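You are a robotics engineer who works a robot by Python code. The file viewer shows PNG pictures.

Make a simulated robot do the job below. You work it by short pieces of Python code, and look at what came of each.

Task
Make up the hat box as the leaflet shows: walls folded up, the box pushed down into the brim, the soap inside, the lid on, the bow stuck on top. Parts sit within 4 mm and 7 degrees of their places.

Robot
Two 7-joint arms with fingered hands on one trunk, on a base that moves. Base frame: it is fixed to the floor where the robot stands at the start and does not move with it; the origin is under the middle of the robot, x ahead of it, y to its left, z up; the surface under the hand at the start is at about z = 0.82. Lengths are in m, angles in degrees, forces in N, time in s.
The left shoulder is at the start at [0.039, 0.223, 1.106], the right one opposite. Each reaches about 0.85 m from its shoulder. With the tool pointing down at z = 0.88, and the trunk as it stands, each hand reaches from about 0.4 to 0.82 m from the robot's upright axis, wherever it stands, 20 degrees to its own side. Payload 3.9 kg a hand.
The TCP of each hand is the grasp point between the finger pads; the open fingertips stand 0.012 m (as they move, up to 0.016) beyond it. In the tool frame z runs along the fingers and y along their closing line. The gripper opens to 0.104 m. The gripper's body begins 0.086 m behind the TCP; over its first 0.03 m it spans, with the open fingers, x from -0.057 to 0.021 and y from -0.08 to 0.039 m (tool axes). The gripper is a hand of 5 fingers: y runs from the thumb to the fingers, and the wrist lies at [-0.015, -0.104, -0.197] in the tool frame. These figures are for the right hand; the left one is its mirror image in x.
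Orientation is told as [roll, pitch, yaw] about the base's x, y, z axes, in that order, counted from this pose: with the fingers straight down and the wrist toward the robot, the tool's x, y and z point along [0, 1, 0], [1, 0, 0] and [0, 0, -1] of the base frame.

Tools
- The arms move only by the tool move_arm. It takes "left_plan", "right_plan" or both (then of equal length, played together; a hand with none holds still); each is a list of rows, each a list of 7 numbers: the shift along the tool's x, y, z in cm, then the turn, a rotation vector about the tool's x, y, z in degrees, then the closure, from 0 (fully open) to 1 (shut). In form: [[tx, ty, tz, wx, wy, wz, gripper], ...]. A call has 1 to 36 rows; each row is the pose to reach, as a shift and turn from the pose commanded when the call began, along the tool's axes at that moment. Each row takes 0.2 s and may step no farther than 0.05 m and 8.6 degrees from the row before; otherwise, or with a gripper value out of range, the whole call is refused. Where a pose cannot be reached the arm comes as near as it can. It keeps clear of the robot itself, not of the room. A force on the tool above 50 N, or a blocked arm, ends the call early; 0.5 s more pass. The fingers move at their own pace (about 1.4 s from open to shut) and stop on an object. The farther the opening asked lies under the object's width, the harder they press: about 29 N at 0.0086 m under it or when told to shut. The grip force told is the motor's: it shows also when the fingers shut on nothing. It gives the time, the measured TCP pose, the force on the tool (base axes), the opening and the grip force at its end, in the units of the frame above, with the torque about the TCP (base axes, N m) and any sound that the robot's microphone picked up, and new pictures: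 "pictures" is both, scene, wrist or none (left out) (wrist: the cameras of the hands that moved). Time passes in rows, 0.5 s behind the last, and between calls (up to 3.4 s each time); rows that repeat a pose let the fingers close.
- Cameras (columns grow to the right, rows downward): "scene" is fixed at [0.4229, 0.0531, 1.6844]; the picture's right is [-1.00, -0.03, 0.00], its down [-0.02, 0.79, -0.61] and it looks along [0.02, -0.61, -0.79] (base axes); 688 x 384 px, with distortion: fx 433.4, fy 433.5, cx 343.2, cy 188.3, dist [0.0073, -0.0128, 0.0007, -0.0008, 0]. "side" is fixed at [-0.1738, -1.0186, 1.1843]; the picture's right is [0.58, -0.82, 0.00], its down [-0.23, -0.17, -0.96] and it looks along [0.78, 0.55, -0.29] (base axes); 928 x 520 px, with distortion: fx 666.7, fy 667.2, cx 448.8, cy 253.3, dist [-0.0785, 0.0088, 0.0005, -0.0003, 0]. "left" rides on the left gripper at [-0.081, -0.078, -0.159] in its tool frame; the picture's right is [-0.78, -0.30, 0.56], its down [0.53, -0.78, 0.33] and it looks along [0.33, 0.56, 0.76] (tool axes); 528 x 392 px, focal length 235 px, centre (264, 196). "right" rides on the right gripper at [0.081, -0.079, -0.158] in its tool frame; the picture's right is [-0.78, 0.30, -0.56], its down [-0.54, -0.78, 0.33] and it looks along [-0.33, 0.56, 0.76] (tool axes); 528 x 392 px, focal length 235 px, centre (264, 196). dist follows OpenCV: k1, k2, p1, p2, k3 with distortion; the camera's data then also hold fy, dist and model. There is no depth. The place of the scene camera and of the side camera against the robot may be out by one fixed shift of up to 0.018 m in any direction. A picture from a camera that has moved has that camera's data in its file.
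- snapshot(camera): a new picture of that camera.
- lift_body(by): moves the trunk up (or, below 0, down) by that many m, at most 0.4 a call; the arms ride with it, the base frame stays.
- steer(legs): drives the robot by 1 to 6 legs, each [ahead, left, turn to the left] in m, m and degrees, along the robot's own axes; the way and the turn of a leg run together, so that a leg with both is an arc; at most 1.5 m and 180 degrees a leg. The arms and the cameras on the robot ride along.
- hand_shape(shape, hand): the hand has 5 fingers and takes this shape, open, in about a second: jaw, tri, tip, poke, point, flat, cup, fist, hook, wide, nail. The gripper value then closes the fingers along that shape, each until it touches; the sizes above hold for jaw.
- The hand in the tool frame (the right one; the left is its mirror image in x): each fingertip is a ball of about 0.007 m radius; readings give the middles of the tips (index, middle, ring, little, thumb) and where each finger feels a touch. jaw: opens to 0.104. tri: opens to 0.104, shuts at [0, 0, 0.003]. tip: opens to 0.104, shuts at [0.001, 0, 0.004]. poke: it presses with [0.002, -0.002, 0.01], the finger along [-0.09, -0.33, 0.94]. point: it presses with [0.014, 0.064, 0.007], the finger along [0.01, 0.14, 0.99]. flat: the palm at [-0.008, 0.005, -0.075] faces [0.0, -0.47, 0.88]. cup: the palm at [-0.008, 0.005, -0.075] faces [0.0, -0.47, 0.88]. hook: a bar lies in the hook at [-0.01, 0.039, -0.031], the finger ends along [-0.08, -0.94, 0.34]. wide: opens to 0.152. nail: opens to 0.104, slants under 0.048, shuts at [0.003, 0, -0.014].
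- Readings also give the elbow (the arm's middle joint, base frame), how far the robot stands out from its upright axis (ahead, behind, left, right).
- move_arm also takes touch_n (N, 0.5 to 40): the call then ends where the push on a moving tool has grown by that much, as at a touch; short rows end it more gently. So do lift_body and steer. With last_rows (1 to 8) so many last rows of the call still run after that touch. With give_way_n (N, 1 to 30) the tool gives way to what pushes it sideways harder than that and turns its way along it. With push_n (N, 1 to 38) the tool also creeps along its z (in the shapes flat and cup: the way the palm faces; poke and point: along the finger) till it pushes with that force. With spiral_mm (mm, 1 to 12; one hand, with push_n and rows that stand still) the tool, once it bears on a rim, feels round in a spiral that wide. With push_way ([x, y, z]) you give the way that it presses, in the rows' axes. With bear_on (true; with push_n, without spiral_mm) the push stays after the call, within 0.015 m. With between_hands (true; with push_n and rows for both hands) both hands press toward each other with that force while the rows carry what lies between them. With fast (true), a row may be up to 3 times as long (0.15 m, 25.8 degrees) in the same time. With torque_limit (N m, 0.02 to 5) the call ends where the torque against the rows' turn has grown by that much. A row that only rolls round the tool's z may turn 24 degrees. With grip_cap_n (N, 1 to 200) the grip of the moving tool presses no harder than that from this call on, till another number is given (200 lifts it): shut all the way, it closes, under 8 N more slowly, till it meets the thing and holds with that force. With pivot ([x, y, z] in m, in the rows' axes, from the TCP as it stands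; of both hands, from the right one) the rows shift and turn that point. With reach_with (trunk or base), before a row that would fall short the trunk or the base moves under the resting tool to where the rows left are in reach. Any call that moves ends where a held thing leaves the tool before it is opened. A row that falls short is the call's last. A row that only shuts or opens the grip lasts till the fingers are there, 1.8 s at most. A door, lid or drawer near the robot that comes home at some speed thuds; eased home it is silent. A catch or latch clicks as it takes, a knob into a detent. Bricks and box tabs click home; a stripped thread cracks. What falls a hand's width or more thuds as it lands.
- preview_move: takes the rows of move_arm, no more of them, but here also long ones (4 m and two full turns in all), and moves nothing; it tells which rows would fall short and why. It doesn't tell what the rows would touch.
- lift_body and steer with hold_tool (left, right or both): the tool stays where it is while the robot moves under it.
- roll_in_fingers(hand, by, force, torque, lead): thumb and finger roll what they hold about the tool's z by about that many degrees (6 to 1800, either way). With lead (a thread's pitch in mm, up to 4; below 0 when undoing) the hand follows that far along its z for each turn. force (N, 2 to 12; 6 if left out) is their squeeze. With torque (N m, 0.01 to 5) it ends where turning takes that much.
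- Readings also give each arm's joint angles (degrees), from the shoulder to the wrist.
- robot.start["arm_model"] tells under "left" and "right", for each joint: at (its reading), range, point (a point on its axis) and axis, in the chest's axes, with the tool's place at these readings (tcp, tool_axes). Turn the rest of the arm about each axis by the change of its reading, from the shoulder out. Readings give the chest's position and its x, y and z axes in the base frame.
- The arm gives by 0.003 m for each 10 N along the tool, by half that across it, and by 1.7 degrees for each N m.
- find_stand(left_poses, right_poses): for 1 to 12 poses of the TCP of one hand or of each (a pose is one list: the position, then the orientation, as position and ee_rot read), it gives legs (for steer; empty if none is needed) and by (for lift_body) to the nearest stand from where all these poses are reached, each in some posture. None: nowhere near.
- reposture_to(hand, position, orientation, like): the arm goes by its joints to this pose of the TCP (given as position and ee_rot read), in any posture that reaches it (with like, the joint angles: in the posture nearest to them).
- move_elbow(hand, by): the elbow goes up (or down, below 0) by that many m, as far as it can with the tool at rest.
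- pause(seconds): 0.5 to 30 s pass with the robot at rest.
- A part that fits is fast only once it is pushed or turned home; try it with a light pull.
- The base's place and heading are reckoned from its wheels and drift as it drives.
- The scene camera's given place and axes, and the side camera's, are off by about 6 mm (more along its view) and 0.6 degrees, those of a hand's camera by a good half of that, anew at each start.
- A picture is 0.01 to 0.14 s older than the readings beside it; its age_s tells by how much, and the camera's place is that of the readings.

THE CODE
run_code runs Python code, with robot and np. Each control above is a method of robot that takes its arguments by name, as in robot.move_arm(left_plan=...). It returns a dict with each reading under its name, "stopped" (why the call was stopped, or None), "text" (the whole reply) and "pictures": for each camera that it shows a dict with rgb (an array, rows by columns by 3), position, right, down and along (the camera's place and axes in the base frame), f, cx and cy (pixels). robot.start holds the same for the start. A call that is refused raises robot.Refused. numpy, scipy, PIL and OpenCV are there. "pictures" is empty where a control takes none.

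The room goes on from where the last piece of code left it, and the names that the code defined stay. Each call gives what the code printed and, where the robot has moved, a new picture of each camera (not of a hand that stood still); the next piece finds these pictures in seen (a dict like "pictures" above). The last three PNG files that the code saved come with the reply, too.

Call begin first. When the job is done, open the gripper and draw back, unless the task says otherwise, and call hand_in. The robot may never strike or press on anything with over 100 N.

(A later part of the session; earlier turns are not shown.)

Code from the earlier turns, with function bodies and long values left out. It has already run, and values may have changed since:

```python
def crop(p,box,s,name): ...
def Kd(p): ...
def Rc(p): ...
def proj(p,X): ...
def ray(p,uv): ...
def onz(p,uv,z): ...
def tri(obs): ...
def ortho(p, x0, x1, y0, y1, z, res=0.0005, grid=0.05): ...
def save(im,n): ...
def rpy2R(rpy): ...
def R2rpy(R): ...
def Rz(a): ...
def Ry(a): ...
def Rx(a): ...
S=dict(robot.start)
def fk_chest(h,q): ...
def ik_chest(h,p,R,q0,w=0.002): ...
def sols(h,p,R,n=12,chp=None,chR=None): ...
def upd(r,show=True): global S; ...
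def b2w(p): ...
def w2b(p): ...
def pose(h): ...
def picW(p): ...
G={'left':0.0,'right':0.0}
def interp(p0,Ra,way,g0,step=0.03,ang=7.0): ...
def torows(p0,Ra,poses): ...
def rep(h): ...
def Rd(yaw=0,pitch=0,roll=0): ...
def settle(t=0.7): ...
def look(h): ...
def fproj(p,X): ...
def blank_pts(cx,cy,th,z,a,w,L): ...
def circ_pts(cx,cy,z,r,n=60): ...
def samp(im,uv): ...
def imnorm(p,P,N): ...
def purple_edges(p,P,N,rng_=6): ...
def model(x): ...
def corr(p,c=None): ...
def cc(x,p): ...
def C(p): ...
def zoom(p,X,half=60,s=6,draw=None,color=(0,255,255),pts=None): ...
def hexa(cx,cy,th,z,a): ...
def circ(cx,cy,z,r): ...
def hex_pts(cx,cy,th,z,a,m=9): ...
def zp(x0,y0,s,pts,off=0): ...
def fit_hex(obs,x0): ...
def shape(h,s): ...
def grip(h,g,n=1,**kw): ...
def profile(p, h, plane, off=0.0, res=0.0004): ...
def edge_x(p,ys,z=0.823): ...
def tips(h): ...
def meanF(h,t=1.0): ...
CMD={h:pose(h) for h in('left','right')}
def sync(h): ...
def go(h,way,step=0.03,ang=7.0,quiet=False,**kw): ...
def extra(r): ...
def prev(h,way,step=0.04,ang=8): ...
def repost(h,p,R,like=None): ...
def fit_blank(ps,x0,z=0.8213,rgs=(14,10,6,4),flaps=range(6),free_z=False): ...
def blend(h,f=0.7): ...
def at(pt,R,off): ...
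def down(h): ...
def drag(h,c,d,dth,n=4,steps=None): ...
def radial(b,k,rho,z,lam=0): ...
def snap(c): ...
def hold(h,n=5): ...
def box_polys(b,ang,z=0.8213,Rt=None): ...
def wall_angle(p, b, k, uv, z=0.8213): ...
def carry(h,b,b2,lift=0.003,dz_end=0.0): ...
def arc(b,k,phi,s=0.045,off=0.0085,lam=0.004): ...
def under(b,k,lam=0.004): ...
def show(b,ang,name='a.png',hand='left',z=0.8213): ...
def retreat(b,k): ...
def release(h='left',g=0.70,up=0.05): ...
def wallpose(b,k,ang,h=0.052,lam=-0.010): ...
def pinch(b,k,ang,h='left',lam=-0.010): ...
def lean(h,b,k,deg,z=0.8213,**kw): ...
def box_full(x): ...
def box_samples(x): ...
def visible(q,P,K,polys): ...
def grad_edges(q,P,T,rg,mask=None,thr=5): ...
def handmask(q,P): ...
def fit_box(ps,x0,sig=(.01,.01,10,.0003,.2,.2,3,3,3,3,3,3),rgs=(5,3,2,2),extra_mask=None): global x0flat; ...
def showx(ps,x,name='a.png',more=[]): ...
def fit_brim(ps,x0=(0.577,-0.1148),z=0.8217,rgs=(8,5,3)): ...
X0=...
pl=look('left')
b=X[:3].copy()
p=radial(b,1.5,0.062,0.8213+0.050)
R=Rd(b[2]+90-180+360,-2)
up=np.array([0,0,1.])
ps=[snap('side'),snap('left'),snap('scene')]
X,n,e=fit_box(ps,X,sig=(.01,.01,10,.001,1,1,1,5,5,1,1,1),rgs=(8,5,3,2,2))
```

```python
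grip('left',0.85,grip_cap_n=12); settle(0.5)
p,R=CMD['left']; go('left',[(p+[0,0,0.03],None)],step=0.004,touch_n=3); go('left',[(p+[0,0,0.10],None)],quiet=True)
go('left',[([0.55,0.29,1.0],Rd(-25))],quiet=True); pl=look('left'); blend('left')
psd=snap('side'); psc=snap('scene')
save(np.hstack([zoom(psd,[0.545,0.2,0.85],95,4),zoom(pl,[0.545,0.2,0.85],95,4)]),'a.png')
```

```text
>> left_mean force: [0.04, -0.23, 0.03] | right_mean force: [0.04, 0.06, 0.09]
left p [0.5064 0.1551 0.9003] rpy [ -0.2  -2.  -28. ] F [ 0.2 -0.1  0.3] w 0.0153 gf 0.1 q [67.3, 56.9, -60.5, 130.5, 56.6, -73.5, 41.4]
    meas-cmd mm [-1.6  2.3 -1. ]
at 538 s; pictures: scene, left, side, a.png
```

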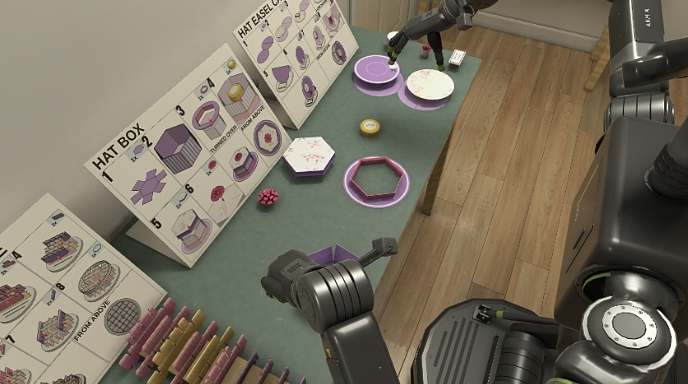

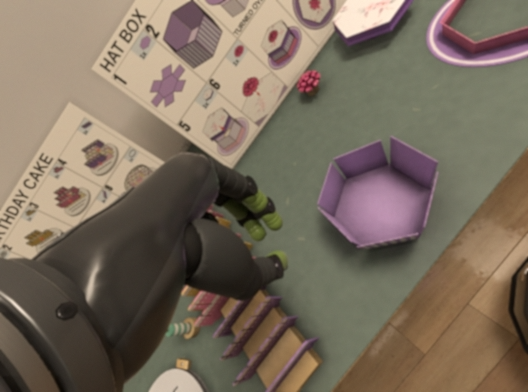

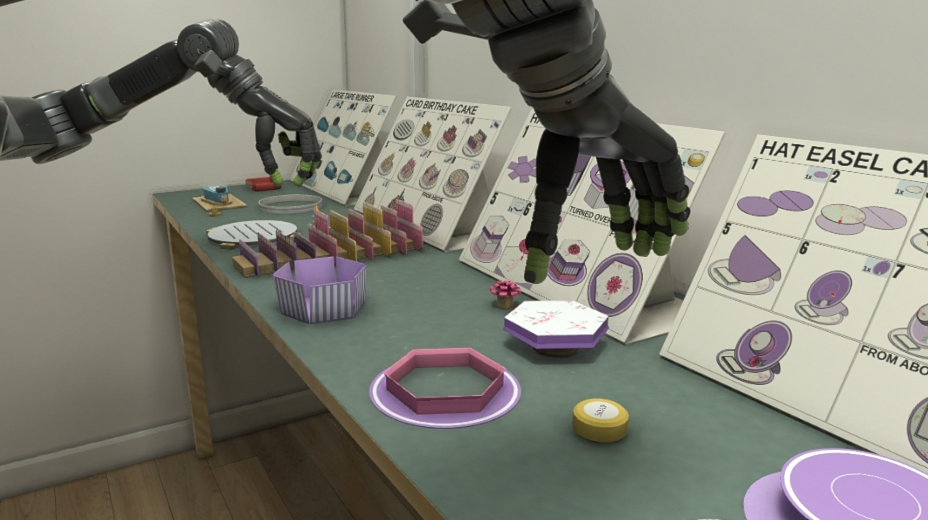

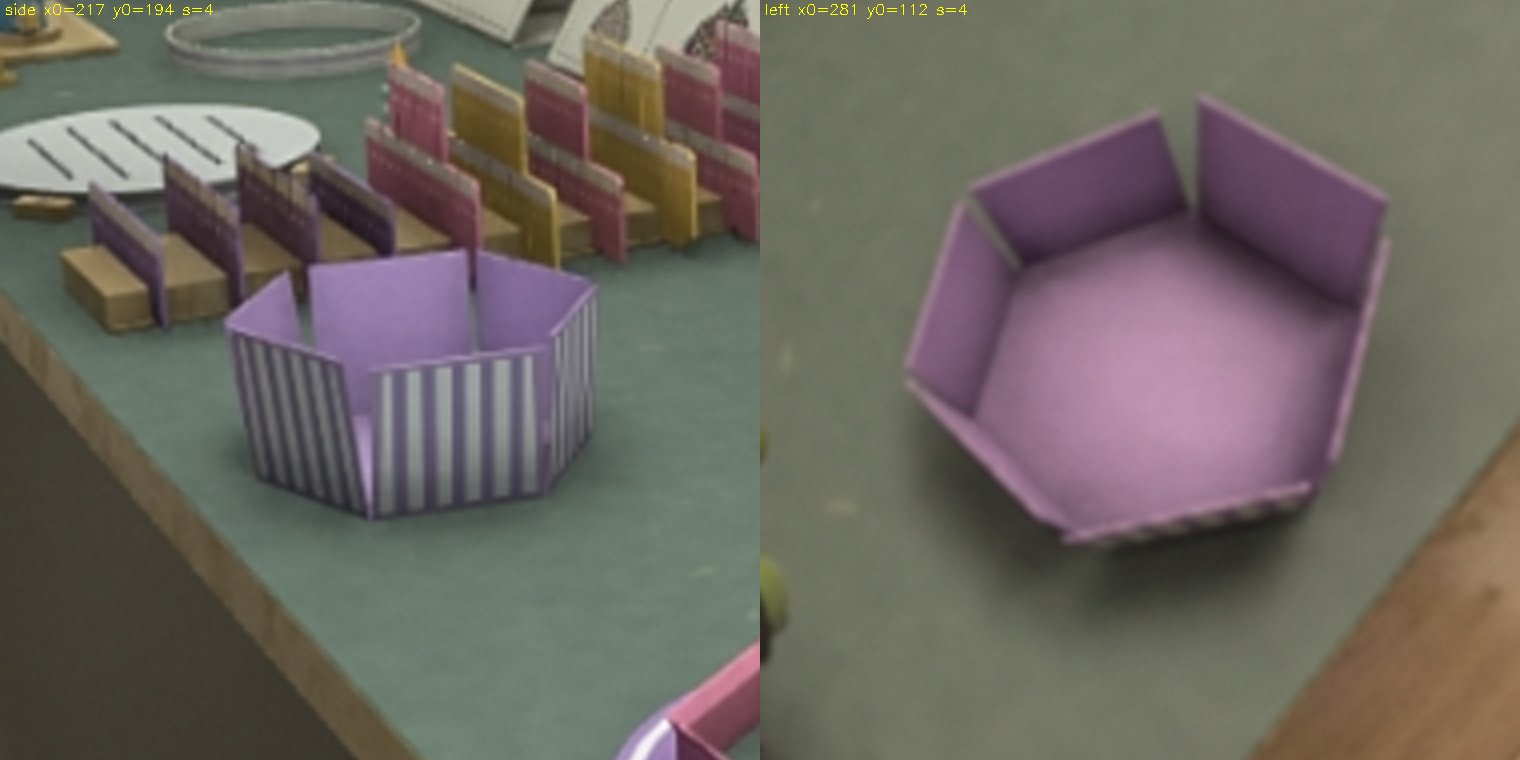

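```python
pts=onz(C(psd),zp(217,194,4,[(255,480),(370,519),(548,492)]),0.8213); print(pts)
d=pts[2]-pts[1]; th=np.degrees(np.arctan2(d[1],d[0]))-90; nrm=np.array([np.cos(np.radians(th)),np.sin(np.radians(th))]); c=(pts[1]+pts[2])[:2]/2-nrm*0.0545; print(th,c)
X=np.array([c[0],c[1],th%60,0.8218,0,0,85,85,85,85,85,85.])
ps=[psd,pl,psc]; X,n,e=fit_box(ps,X,sig=(.01,.01,10,.0003,.2,.2,5,5,5,5,5,5),rgs=(8,5,3,2,2)); print(X,n,e); b=X[:3].copy()
showx(ps[:2],X,'a.png')
```

```text
[[0.4943 0.2022 0.8213]
 [0.5165 0.1451 0.8213]
 [0.5796 0.1354 0.8213]]
-98.78217744835572 [0.5564 0.1941]
[ 0.5545  0.1916 20.0088  0.8213  0.2446 -0.4262 85.0437 86.1577 83.3051 86.3732 80.4687 85.9478] 185 0.22435618575581162
at 538 s; pictures: a.png
```

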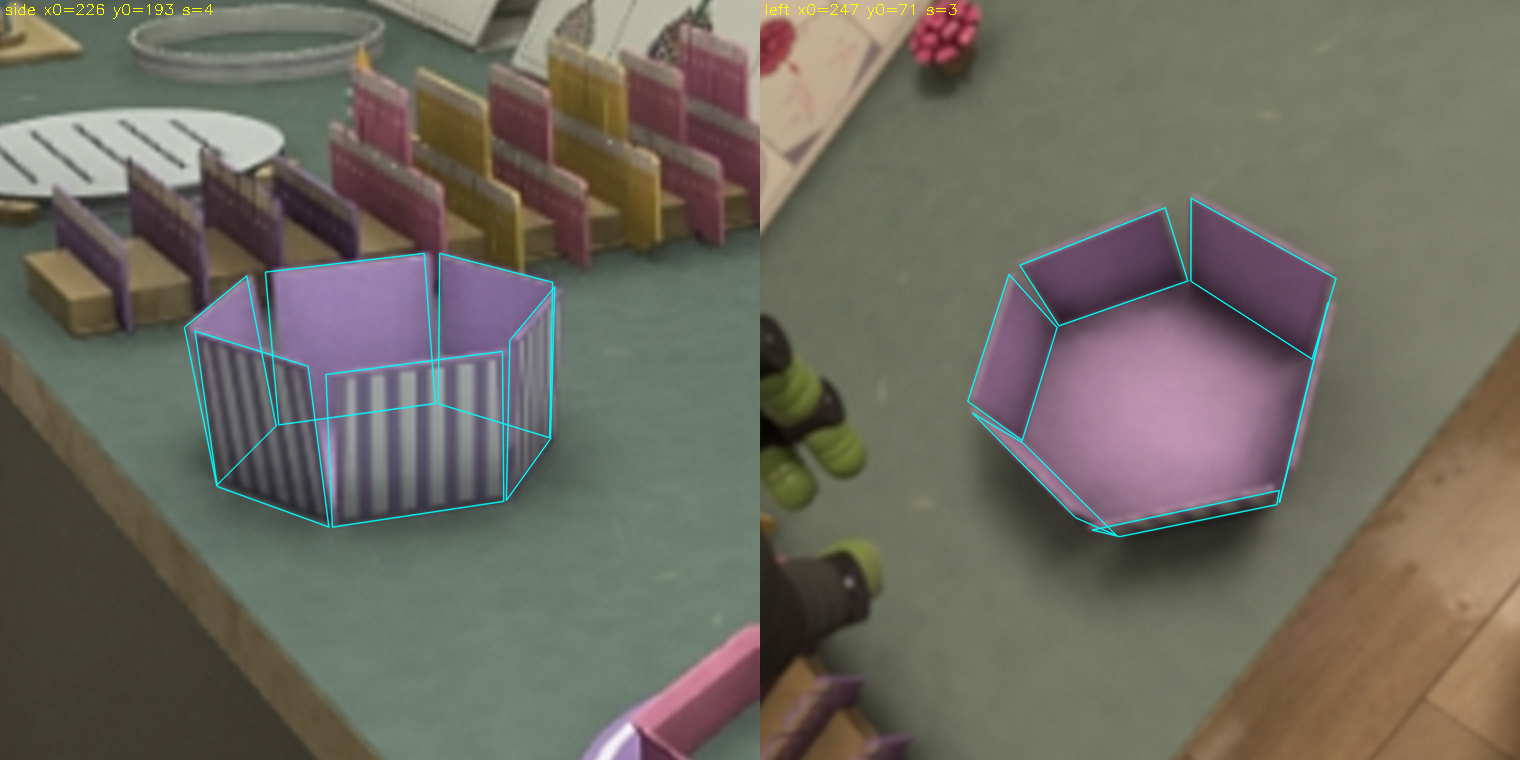

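```python
grip('left',0.68)
if pinch(b,2,84,lam=0.0):
    tgt=np.array([0.565,0.09,2.0])
    carry('left',b,tgt,lift=0.003); settle()
    X[:3]=tgt; ps=[snap('side'),snap('left'),snap('scene')]
    X,n,e=fit_box(ps,X,sig=(.01,.01,10,.001,1,1,1,1,4,1,1,1),rgs=(10,8,5,3,2,2)); print(X,n,e); b=X[:3].copy()
    showx(ps[:2],X,'a.png')
    lean('left',b,2,22); settle(1)
    X1=X.copy(); X1[8]-=22; ps=[snap('side'),snap('left'),snap('scene')]
    X1,n,e=fit_box(ps,X1,sig=(.01,.01,10,.003,3,3,1,1,4,1,1,1),rgs=(8,5,3,2,2)); print(X1,n,e)
    showx(ps[:2],X1,'b.png')
```

```text
>> left_mean force: [0.02, 0.12, -0.21] | right_mean force: [-0.33, -0.06, 0.07]
left p [0.5089 0.228  0.8751] rpy [  0.1  -8.  -40.1] F [ 0.2 -0.  -0.4] w 0.0328 gf 0.0 q [54.6, 74.5, -55.3, 125.8, 71.3, -47.2, 10.6]
    meas-cmd mm [-0.  -1.8  2.1]
  >> left_mean force: [-0.16, 0.01, 0.08] | right_mean force: [-0.12, -0.16, 0.22]
  >> left_mean force: [0.17, 0.0, 0.08] | left_touch: [[-0.0087, -0.0012, 0.0041], [0.009, 0.0012, 0.0031], -, -, [-0.0017, -0.001, 0.0026]] | right_mean force: [-0.05, 0.25, 0.12]
left p [0.5094 0.2279 0.8753] rpy [  0.1  -8.  -40.1] F [ 0.  -1.1 -0.4] w 0.0 gf 12.3 q [54.6, 74.5, -55.2, 125.8, 71.3, -47.3, 10.6]
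  >> left_touch: [[-0.0096, -0.002, 0.0041], [0.0101, -0.0003, 0.0031], -, -, [-0.0014, -0.0022, 0.0029]]
left p [0.5344 0.1387 0.8752] rpy [  0.3  -7.9 -57.8] F [-0.9 -0.4  1.6] w 0.0 gf 11.7 q [62.8, 56.6, -59.7, 116.5, 78.3, -54.6, -4.6]
    meas-cmd mm [ 1.  -1.8  2.2]
[ 0.5612  0.0902 -3.5134  0.8217  0.3517  0.0961 89.7785 86.6181 88.1144 82.5751 79.7715 87.0477] 155 0.2502685888193518
  >> left_touch: [[-0.0085, -0.002, 0.0044], [0.0106, 0.0017, 0.0031], -, -, [-0.0009, -0.0014, 0.003]]
left p [0.525  0.1566 0.8681] rpy [ -2.4 -29.9 -57.1] F [-0.2  0.   2.4] w 0.0 gf 12.6 q [42.9, 67.7, -51.4, 117.0, 104.4, -26.1, -36.7]
    meas-cmd mm [ 0.1 -1.   0.1]
[ 0.5593  0.0887 -5.7989  0.822  -0.0903 -0.8657 89.1373 88.7522 62.4308 84.4225 77.4963 84.4792] 180 0.27905365320617137
at 559 s; pictures: scene, left, side, a.png, b.png
```

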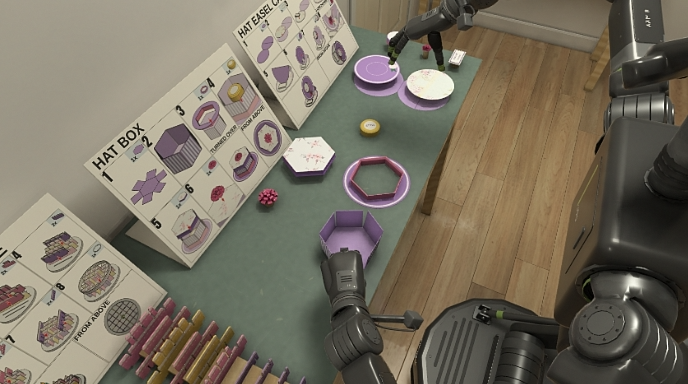

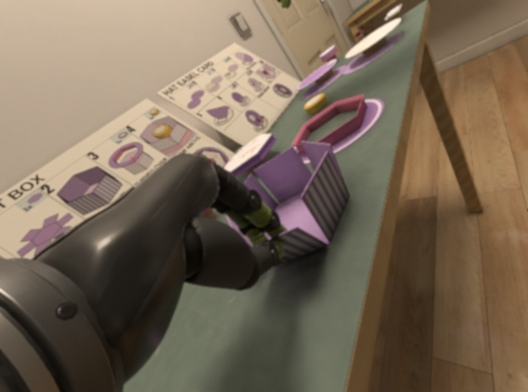

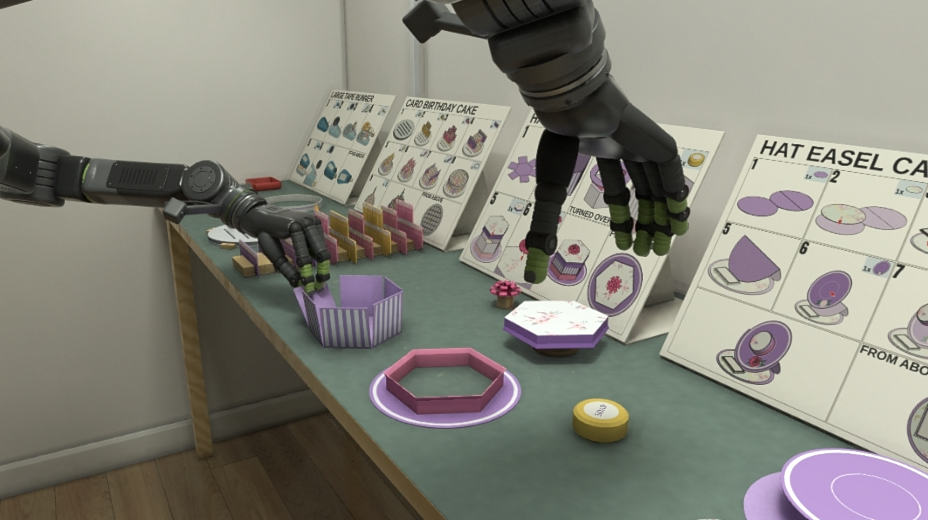

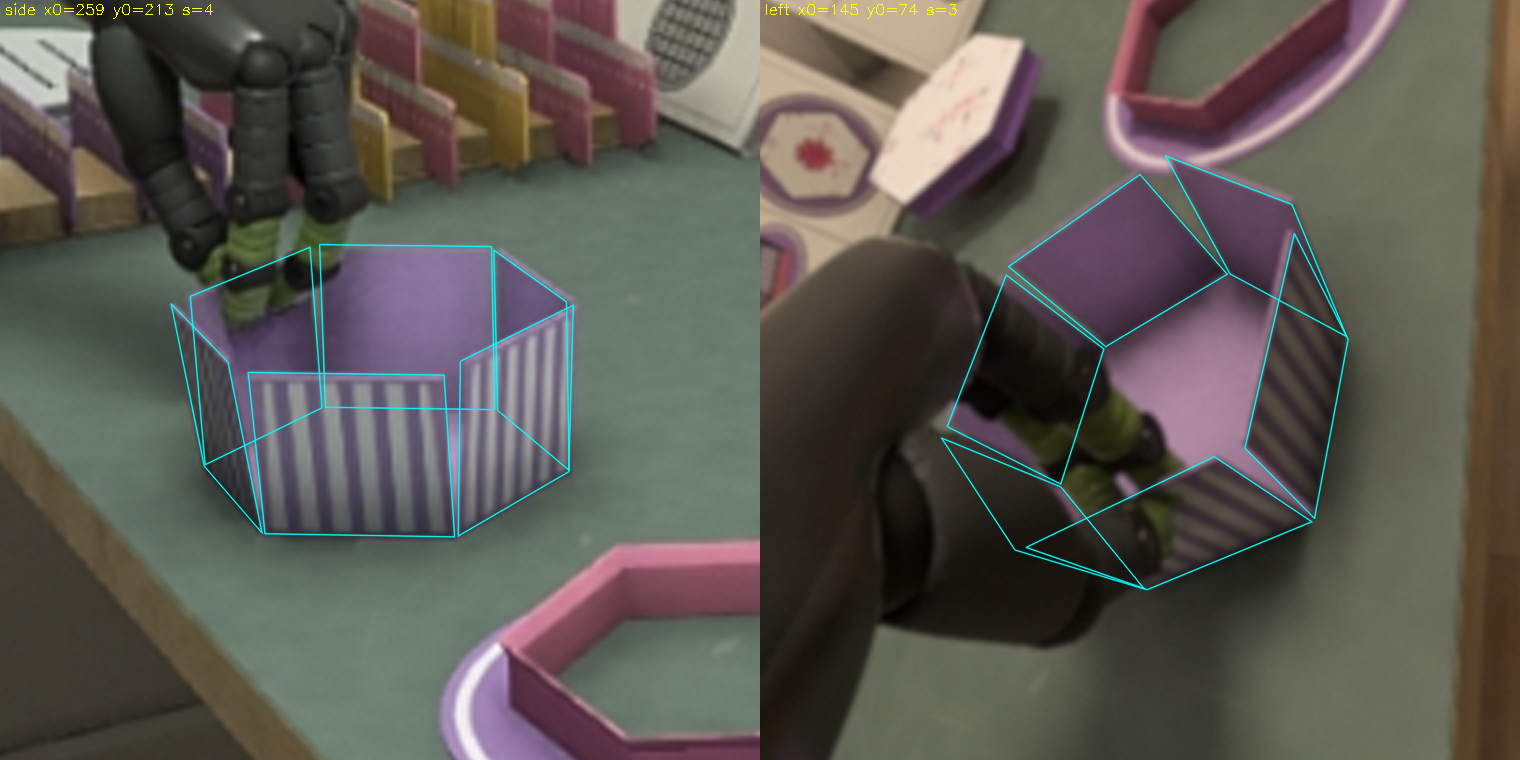

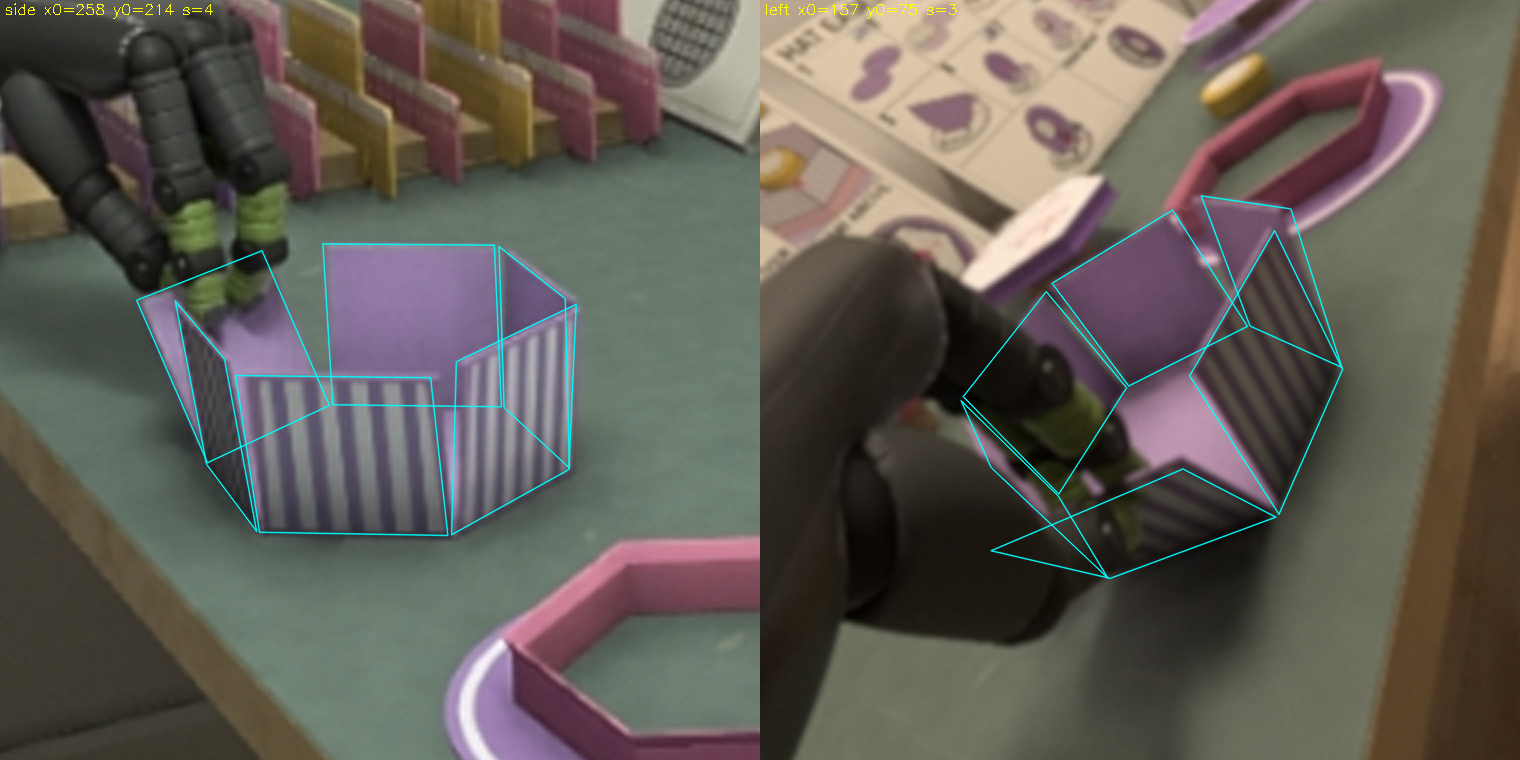

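```python
lean('left',b,2,-22); settle()
ps=[snap('side'),snap('left'),snap('scene')]
X,n,e=fit_box(ps,X,sig=(.01,.01,10,.001,1,1,1,1,4,1,1,1),rgs=(8,5,3,2,2)); print(X,n,e); b=X[:3].copy()
tgt=np.array([0.572,0.062,2.0]); carry('left',b,tgt,lift=0.003); release(up=0.07)
r=upd(robot.move_elbow(hand='left',by=0.08)); extra(r)
go('left',[([0.57,0.16,0.99],Rd(-35))],quiet=True); pl=look('left'); blend('left')
X[:3]=tgt; X[3:6]=[0.8217,0,0]; ps=[snap('side'),pl,snap('scene')]
X,n,e=fit_box(ps,X,rgs=(10,8,5,3,2,2)); print(X,n,e); b=X[:3].copy()
showx(ps[:2],X,'a.png')
```

```text
>> left_touch: [[-0.0085, -0.0014, 0.004], [0.0105, 0.0012, 0.0029], -, -, [-0.0012, -0.0004, 0.0034]]
left p [0.5334 0.1379 0.8738] rpy [  0.1  -8.2 -58.1] F [-0.8  1.2  1.2] w 0.0 gf 12.2 q [63.9, 57.2, -61.1, 116.8, 78.9, -53.5, -4.8]
    meas-cmd mm [-0.1 -2.6  0.8]
[ 0.5587  0.0896 -3.9784  0.8218  0.4339  0.2342 87.8883 86.6617 87.3875 82.3398 79.5622 86.3771] 162 0.25758711241226323
  >> left_touch: [[-0.0071, -0.0003, 0.0039], [0.0104, 0.0008, 0.003], -, -, [-0.0015, -0.0011, 0.0023]]
left p [0.5418 0.1079 0.8741] rpy [  0.1  -7.9 -52.2] F [ 0.4 -0.5  0.7] w 0.0 gf 11.9 q [64.8, 51.7, -62.2, 117.6, 68.1, -56.2, 9.0]
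    meas-cmd mm [ 0.2 -2.   1.1]
  >> left_mean force: [0.27, -0.1, 0.45] | right_mean force: [0.35, -0.05, 0.03]
[ 0.5746  0.0642  3.0378  0.8211  0.0391  0.3165 87.361  88.1133 81.8149 81.3962 78.6375 86.4924] 164 0.25100076064698784
at 575 s; pictures: scene, left, side, a.png
```

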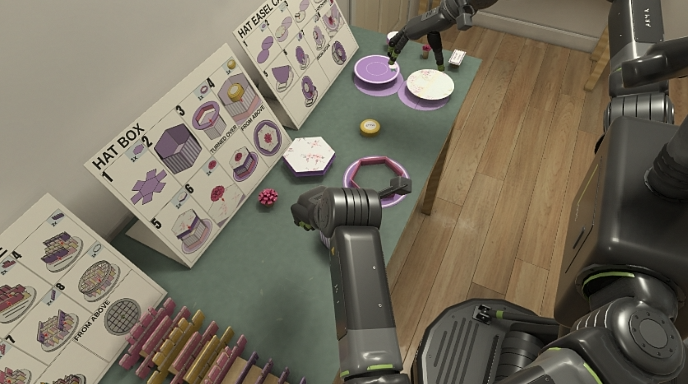

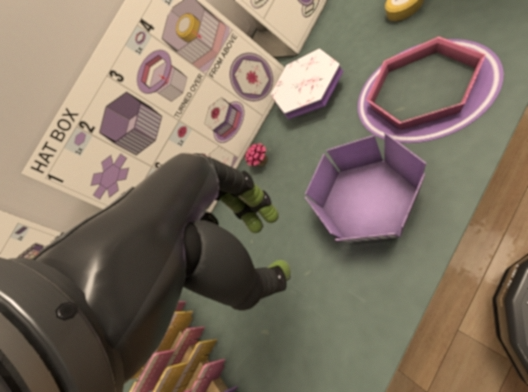

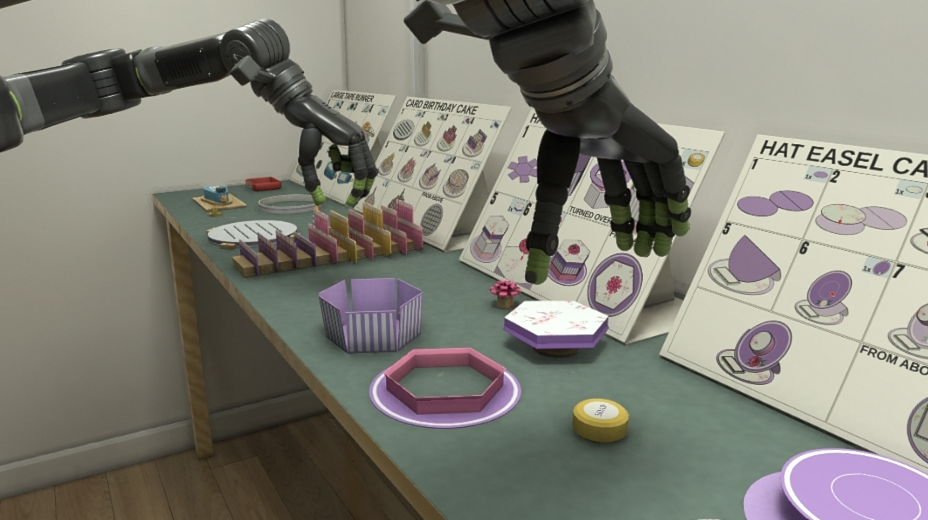

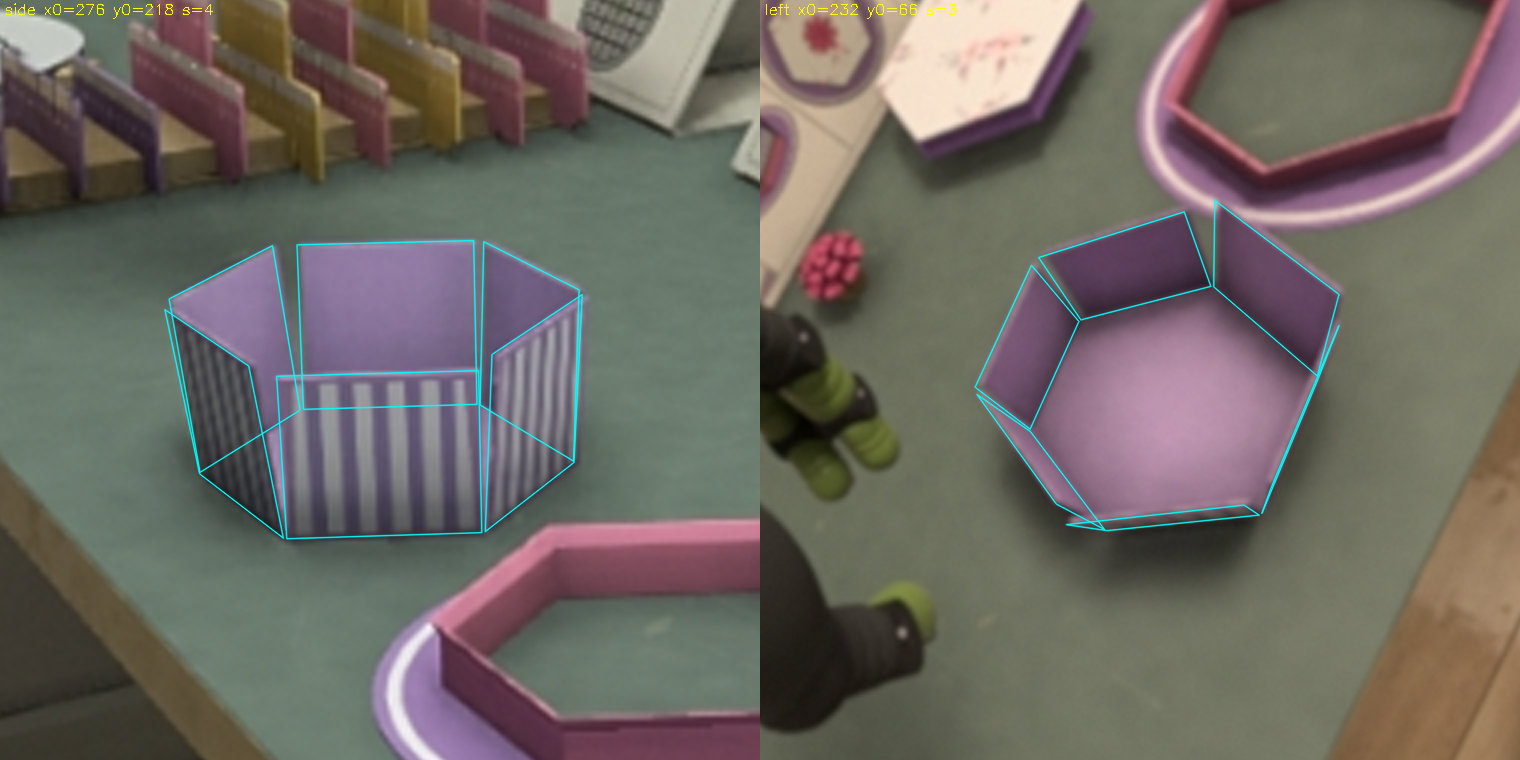

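```python
def rows2(wl,wr,step=0.01,ang=4):
    L=interp(*CMD['left'],wl,G['left'],step,ang); Rr=interp(*CMD['right'],wr,G['right'],step,ang)
    while len(L)<len(Rr): L.append(L[-1])
    while len(Rr)<len(L): Rr.append(Rr[-1])
    return L,Rr
def go2(wl,wr,step=0.01,ang=4,quiet=False,**kw):
    L,Rr=rows2(wl,wr,step,ang); assert len(L)<=36,len(L)
    r=upd(robot.move_arm(left_plan=torows(*CMD['left'],L),right_plan=torows(*CMD['right'],Rr),**kw)); extra(r)
    for h,P in(('left',L),('right',Rr)):
        G[h]=P[-1][2]
        CMD[h]=(P[-1][0].copy(),P[-1][1].copy()) if not r['stopped'] else (pose(h)[0],P[-1][1].copy())
        if not quiet: rep(h); print('    meas-cmd mm',np.round((pose(h)[0]-CMD[h][0])*1000,1))
    return r
def prev2(wl,wr,step=0.03,ang=8):
    L,Rr=rows2(wl,wr,step,ang)
    print(robot.preview_move(left_plan=torows(*CMD['left'],L),right_plan=torows(*CMD['right'],Rr))['text'])
shape('right','tri'); grip('right',0.72); grip('left',0.72)
pL,RL=wallpose(b,2,80,lam=-0.011); pR,RR=wallpose(b,4,79,lam=0.011); up=np.array([0,0,1.])
print(pL,R2rpy(RL),pR,R2rpy(RR))
repost('right',[0.55,-0.22,1.02],Rd(30),[75,45,-65,110,65,-75,20]); blend('right')
go('right',[(pR+[0,-0.05,0.07],RR)]); blend('right')
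go('left',[(pL+[0,0.03,0.06],RL)]); blend('left')
prev2([(pL+0.04*up,RL),(pL,RL)],[(pR+0.04*up,RR),(pR,RR)],step=0.02)
print(b2w(S['left_elbow']),b2w(S['right_elbow']))
```

```text
>> left_mean force: [0.0, 0.13, -0.05] | right_mean force: [-0.09, -0.2, -0.1]
  >> left_mean force: [-0.28, -0.06, -0.1] | right_mean force: [-0.14, -0.42, 0.18]
[0.5494 0.1231 0.8725] [ -0.     -12.     -56.9622] [0.5554 0.0022 0.8723] [  0.     -13.      63.0378]
right p [ 0.5505 -0.2191  1.0199] rpy [-0.2 -0.1 29.9] F [ 0.2 -0.  -0.1] w 0.029 gf 0.1 q [82.3, 58.7, -51.9, 115.3, 80.0, -83.0, 22.7]
right p [ 0.5546 -0.0503  0.9438] rpy [  0.1 -13.   62.9] F [ 0.2 -1.   0.6] w 0.029 gf 0.0 q [69.4, 41.7, -55.8, 112.1, 77.9, -61.4, -0.9]
    meas-cmd mm [-0.8 -2.5  1.5]
left p [0.5493 0.1525 0.9338] rpy [ -0.1 -12.1 -56.6] F [ 1.6 -0.9 -0.2] w 0.0289 gf 0.0 q [91.8, 63.2, -86.0, 115.4, 93.9, -42.4, -6.8]
    meas-cmd mm [-0.2 -0.6  1.3]
every row is in reach
left fingertips at the last pose, as now bent (base frame): [[0.428, -0.412, 0.873], [0.444, -0.409, 0.873], [0.453, -0.367, 0.925], [0.463, -0.362, 0.931], [0.428, -0.369, 0.865]]
right fingertips at the last pose, as now bent (base frame): [[0.405, -0.482, 0.873], [0.415, -0.496, 0.872], [0.395, -0.534, 0.923], [0.401, -0.545, 0.93], [0.376, -0.517, 0.863]]
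[0.2796 0.5084 1.1005] [ 0.3531 -0.428   1.0052]
at 588 s; pictures: scene, right, left, side
```

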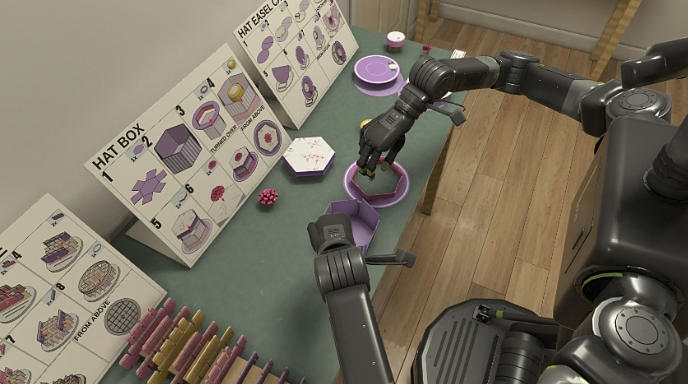

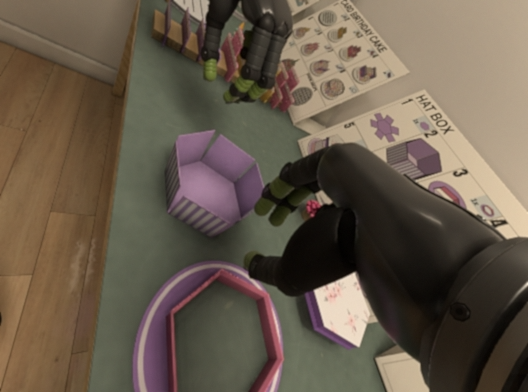

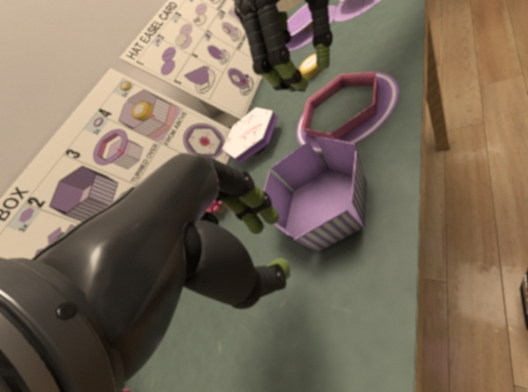

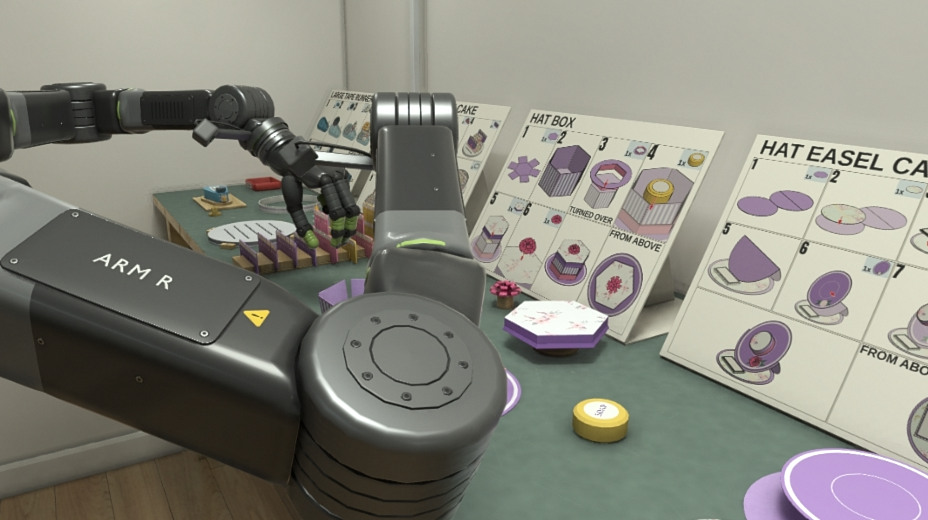

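```python
r=upd(robot.move_elbow(hand='right',by=0.2)); extra(r); blend('right'); print(b2w(S['right_elbow'])); rep('right')
d=np.array([0.0024,-0.179,0])
prev2([(pL+0.04*up,RL),(pL+d+0.04*up,RL),(pL+d,RL)],[(pR+0.04*up,RR),(pR+d+0.04*up,RR),(pR+d,RR)],step=0.02)
go2([(pL+0.03*up,RL,None,8)],[(pR+0.03*up,RR,None,8)],touch_n=4); blend('left'); blend('right')
ps=[snap('side'),snap('left'),snap('right'),snap('scene')]
X,n,e=fit_box(ps,X,rgs=(4,3,2,2)); print(X,n,e)
showx(ps[1:3],X,'a.png')
```

```text
[ 0.3465 -0.4317  1.2069]
right p [ 0.5534 -0.0487  0.9435] rpy [  0.1 -12.9  62.9] F [0.9 0.9 0. ] w 0.029 gf 0.0 q [121.2, 42.6, -121.6, 112.0, 104.6, -20.9, -2.2]
every row is in reach
left fingertips at the last pose, as now bent (base frame): [[0.361, -0.578, 0.873], [0.378, -0.575, 0.873], [0.386, -0.533, 0.925], [0.397, -0.529, 0.932], [0.362, -0.535, 0.865]]
right fingertips at the last pose, as now bent (base frame): [[0.34, -0.65, 0.872], [0.35, -0.663, 0.872], [0.33, -0.702, 0.923], [0.336, -0.713, 0.93], [0.311, -0.685, 0.863]]
left p [0.549  0.1245 0.9023] rpy [ -0.1 -12.2 -57.1] F [ 0.6  0.1 -0.1] w 0.0289 gf 0.0 q [90.2, 58.9, -90.0, 115.8, 85.7, -37.8, -0.3]
    meas-cmd mm [-0.5  1.4 -0.2]
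right p [0.5562 0.0029 0.9008] rpy [  0.1 -12.9  62.9] F [-0.  -0.2 -0.5] w 0.029 gf 0.0 q [114.7, 33.3, -121.4, 109.3, 81.0, -16.7, 21.9]
    meas-cmd mm [ 0.8  0.7 -1.5]
[ 0.5752  0.061   3.8958  0.8217  0.407   0.3704 90.3065 86.0874 79.3401 81.444  79.5722 86.1321] 230 0.5027208020146455
at 596 s; pictures: scene, right, left, side, a.png
```

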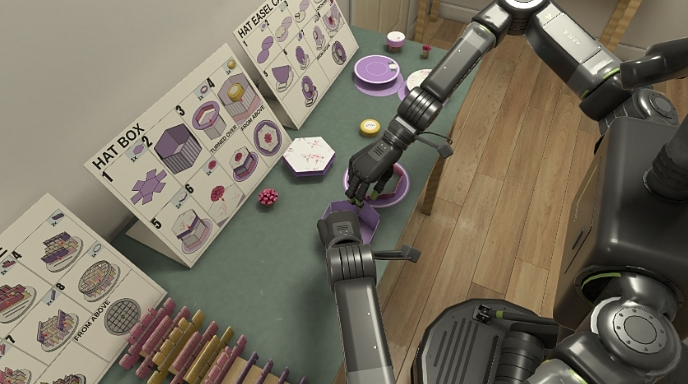

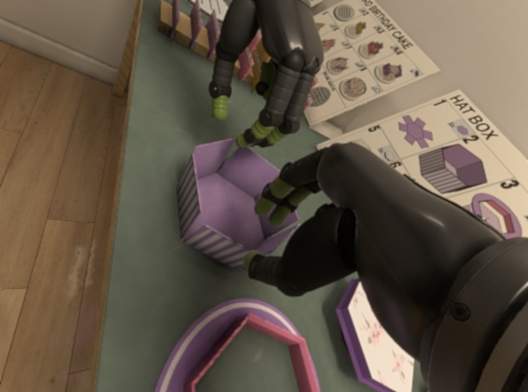

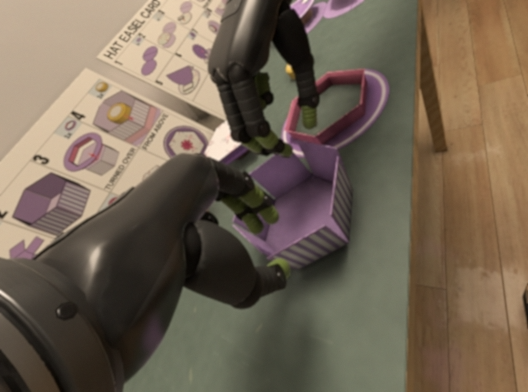

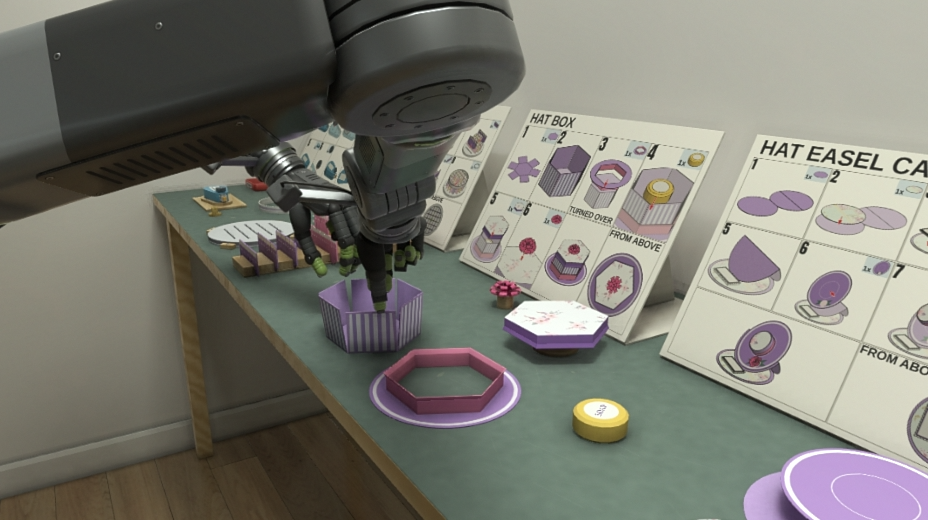

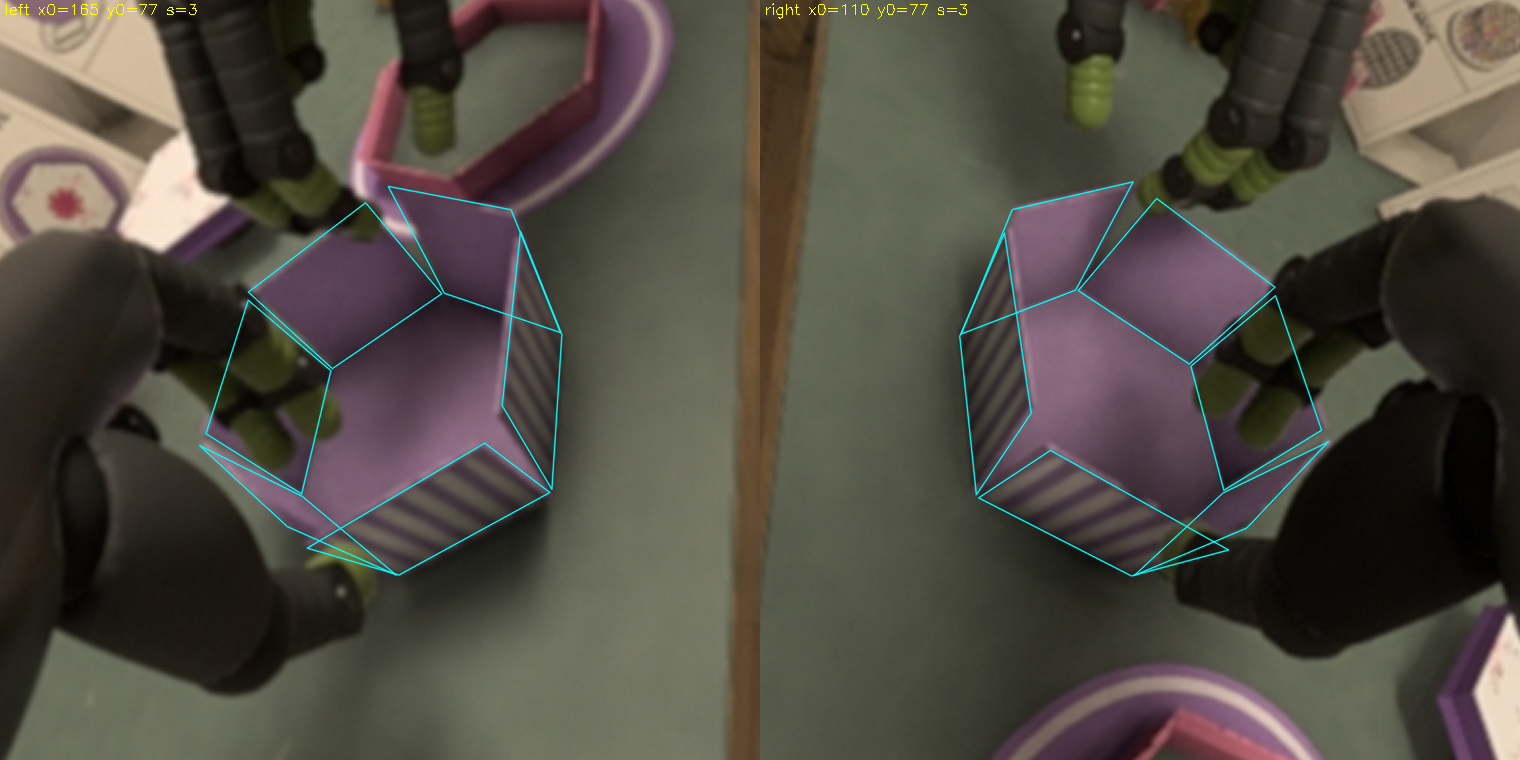

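```python
r=upd(robot.move_elbow(hand='right',by=-0.17)); extra(r); blend('right'); print(b2w(S['right_elbow'])); rep('right')
b=np.array([0.5749,0.0625,3.4])
pL,RL=wallpose(b,2,81,lam=-0.010); pR,RR=wallpose(b,4,79.5,lam=0.010)
go2([(pL+0.024*up,RL,None,3)],[(pR+0.024*up,RR,None,3)],quiet=True); blend('left'); blend('right')
r=go2([(pL,RL,None,6)],[(pR,RR,None,6)],touch_n=3)
if not r['stopped']:
    go2([(None,None,0.85)],[(None,None,0.85)],grip_cap_n=10,quiet=True)
    go2([(None,None,1.0),(None,None,1.0,3)],[(None,None,1.0),(None,None,1.0,3)],grip_cap_n=10); settle()
    ps=[snap('scene'),snap('left'),snap('right')]
    X,n,e=fit_box(ps,X,sig=(.01,.01,10,.001,1,1,1,1,4,1,4,1),rgs=(8,5,3,2,2)); print(X,n,e); b=X[:3].copy()
    showx(ps[1:3],X,'a.png')
```

```text
[ 0.372  -0.4065  1.028 ]
right p [0.556  0.0029 0.9007] rpy [  0.  -12.9  63. ] F [0.2 0.7 0.4] w 0.029 gf 0.0 q [77.7, 37.7, -74.5, 109.4, 71.9, -48.9, 7.9]
left p [0.5488 0.1196 0.8711] rpy [  0.  -11.  -56.9] F [0.6 0.1 0.8] w 0.0289 gf 0.0 q [87.0, 57.6, -90.9, 114.9, 81.3, -36.5, 1.3]
    meas-cmd mm [-0.2 -0.4 -1.6]
right p [ 0.5553 -0.0008  0.873 ] rpy [  0.1 -12.4  63.4] F [ 0.2  0.2 -0.1] w 0.029 gf 0.0 q [74.9, 37.9, -75.6, 108.5, 70.4, -46.9, 5.9]
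    meas-cmd mm [-0.1 -1.9  0.6]
  >> left_mean force: [0.14, -0.03, -0.05] | right_mean force: [-0.01, -0.15, -0.19]
  >> left_mean force: [0.05, -0.07, 0.14] | left_touch: [[-0.0091, 0.0002, 0.0038], [0.0099, 0.0002, 0.0037], -, -, [0.0006, -0.0006, 0.0025]] | right_mean force: [0.09, -0.13, 0.25] | right_touch: [[0.0085, 0.0001, 0.0044], [-0.0075, -0.0008, 0.005], -, -, [0.0006, -0.001, 0.0033]]
left p [0.5488 0.1196 0.8714] rpy [ -0.  -11.1 -56.8] F [-0.2  0.1  1. ] w 0.0001 gf 10.0 q [87.0, 57.6, -90.9, 114.9, 81.3, -36.5, 1.4]
    meas-cmd mm [-0.2 -0.4 -1.3]
right p [0.5542 0.0012 0.8726] rpy [  0.  -12.5  63.5] F [0.2 0.4 0.3] w 0.0003 gf 10.1 q [74.9, 37.8, -75.7, 108.5, 70.3, -46.9, 6.0]
    meas-cmd mm [-1.1  0.   0.2]
[ 0.5736  0.0612  3.3724  0.8216 -0.0443  1.3703 89.288  85.828  78.1625 80.8181 79.2432 86.5604] 112 0.2547457026965121
at 606 s; pictures: scene, right, left, side, a.png
```

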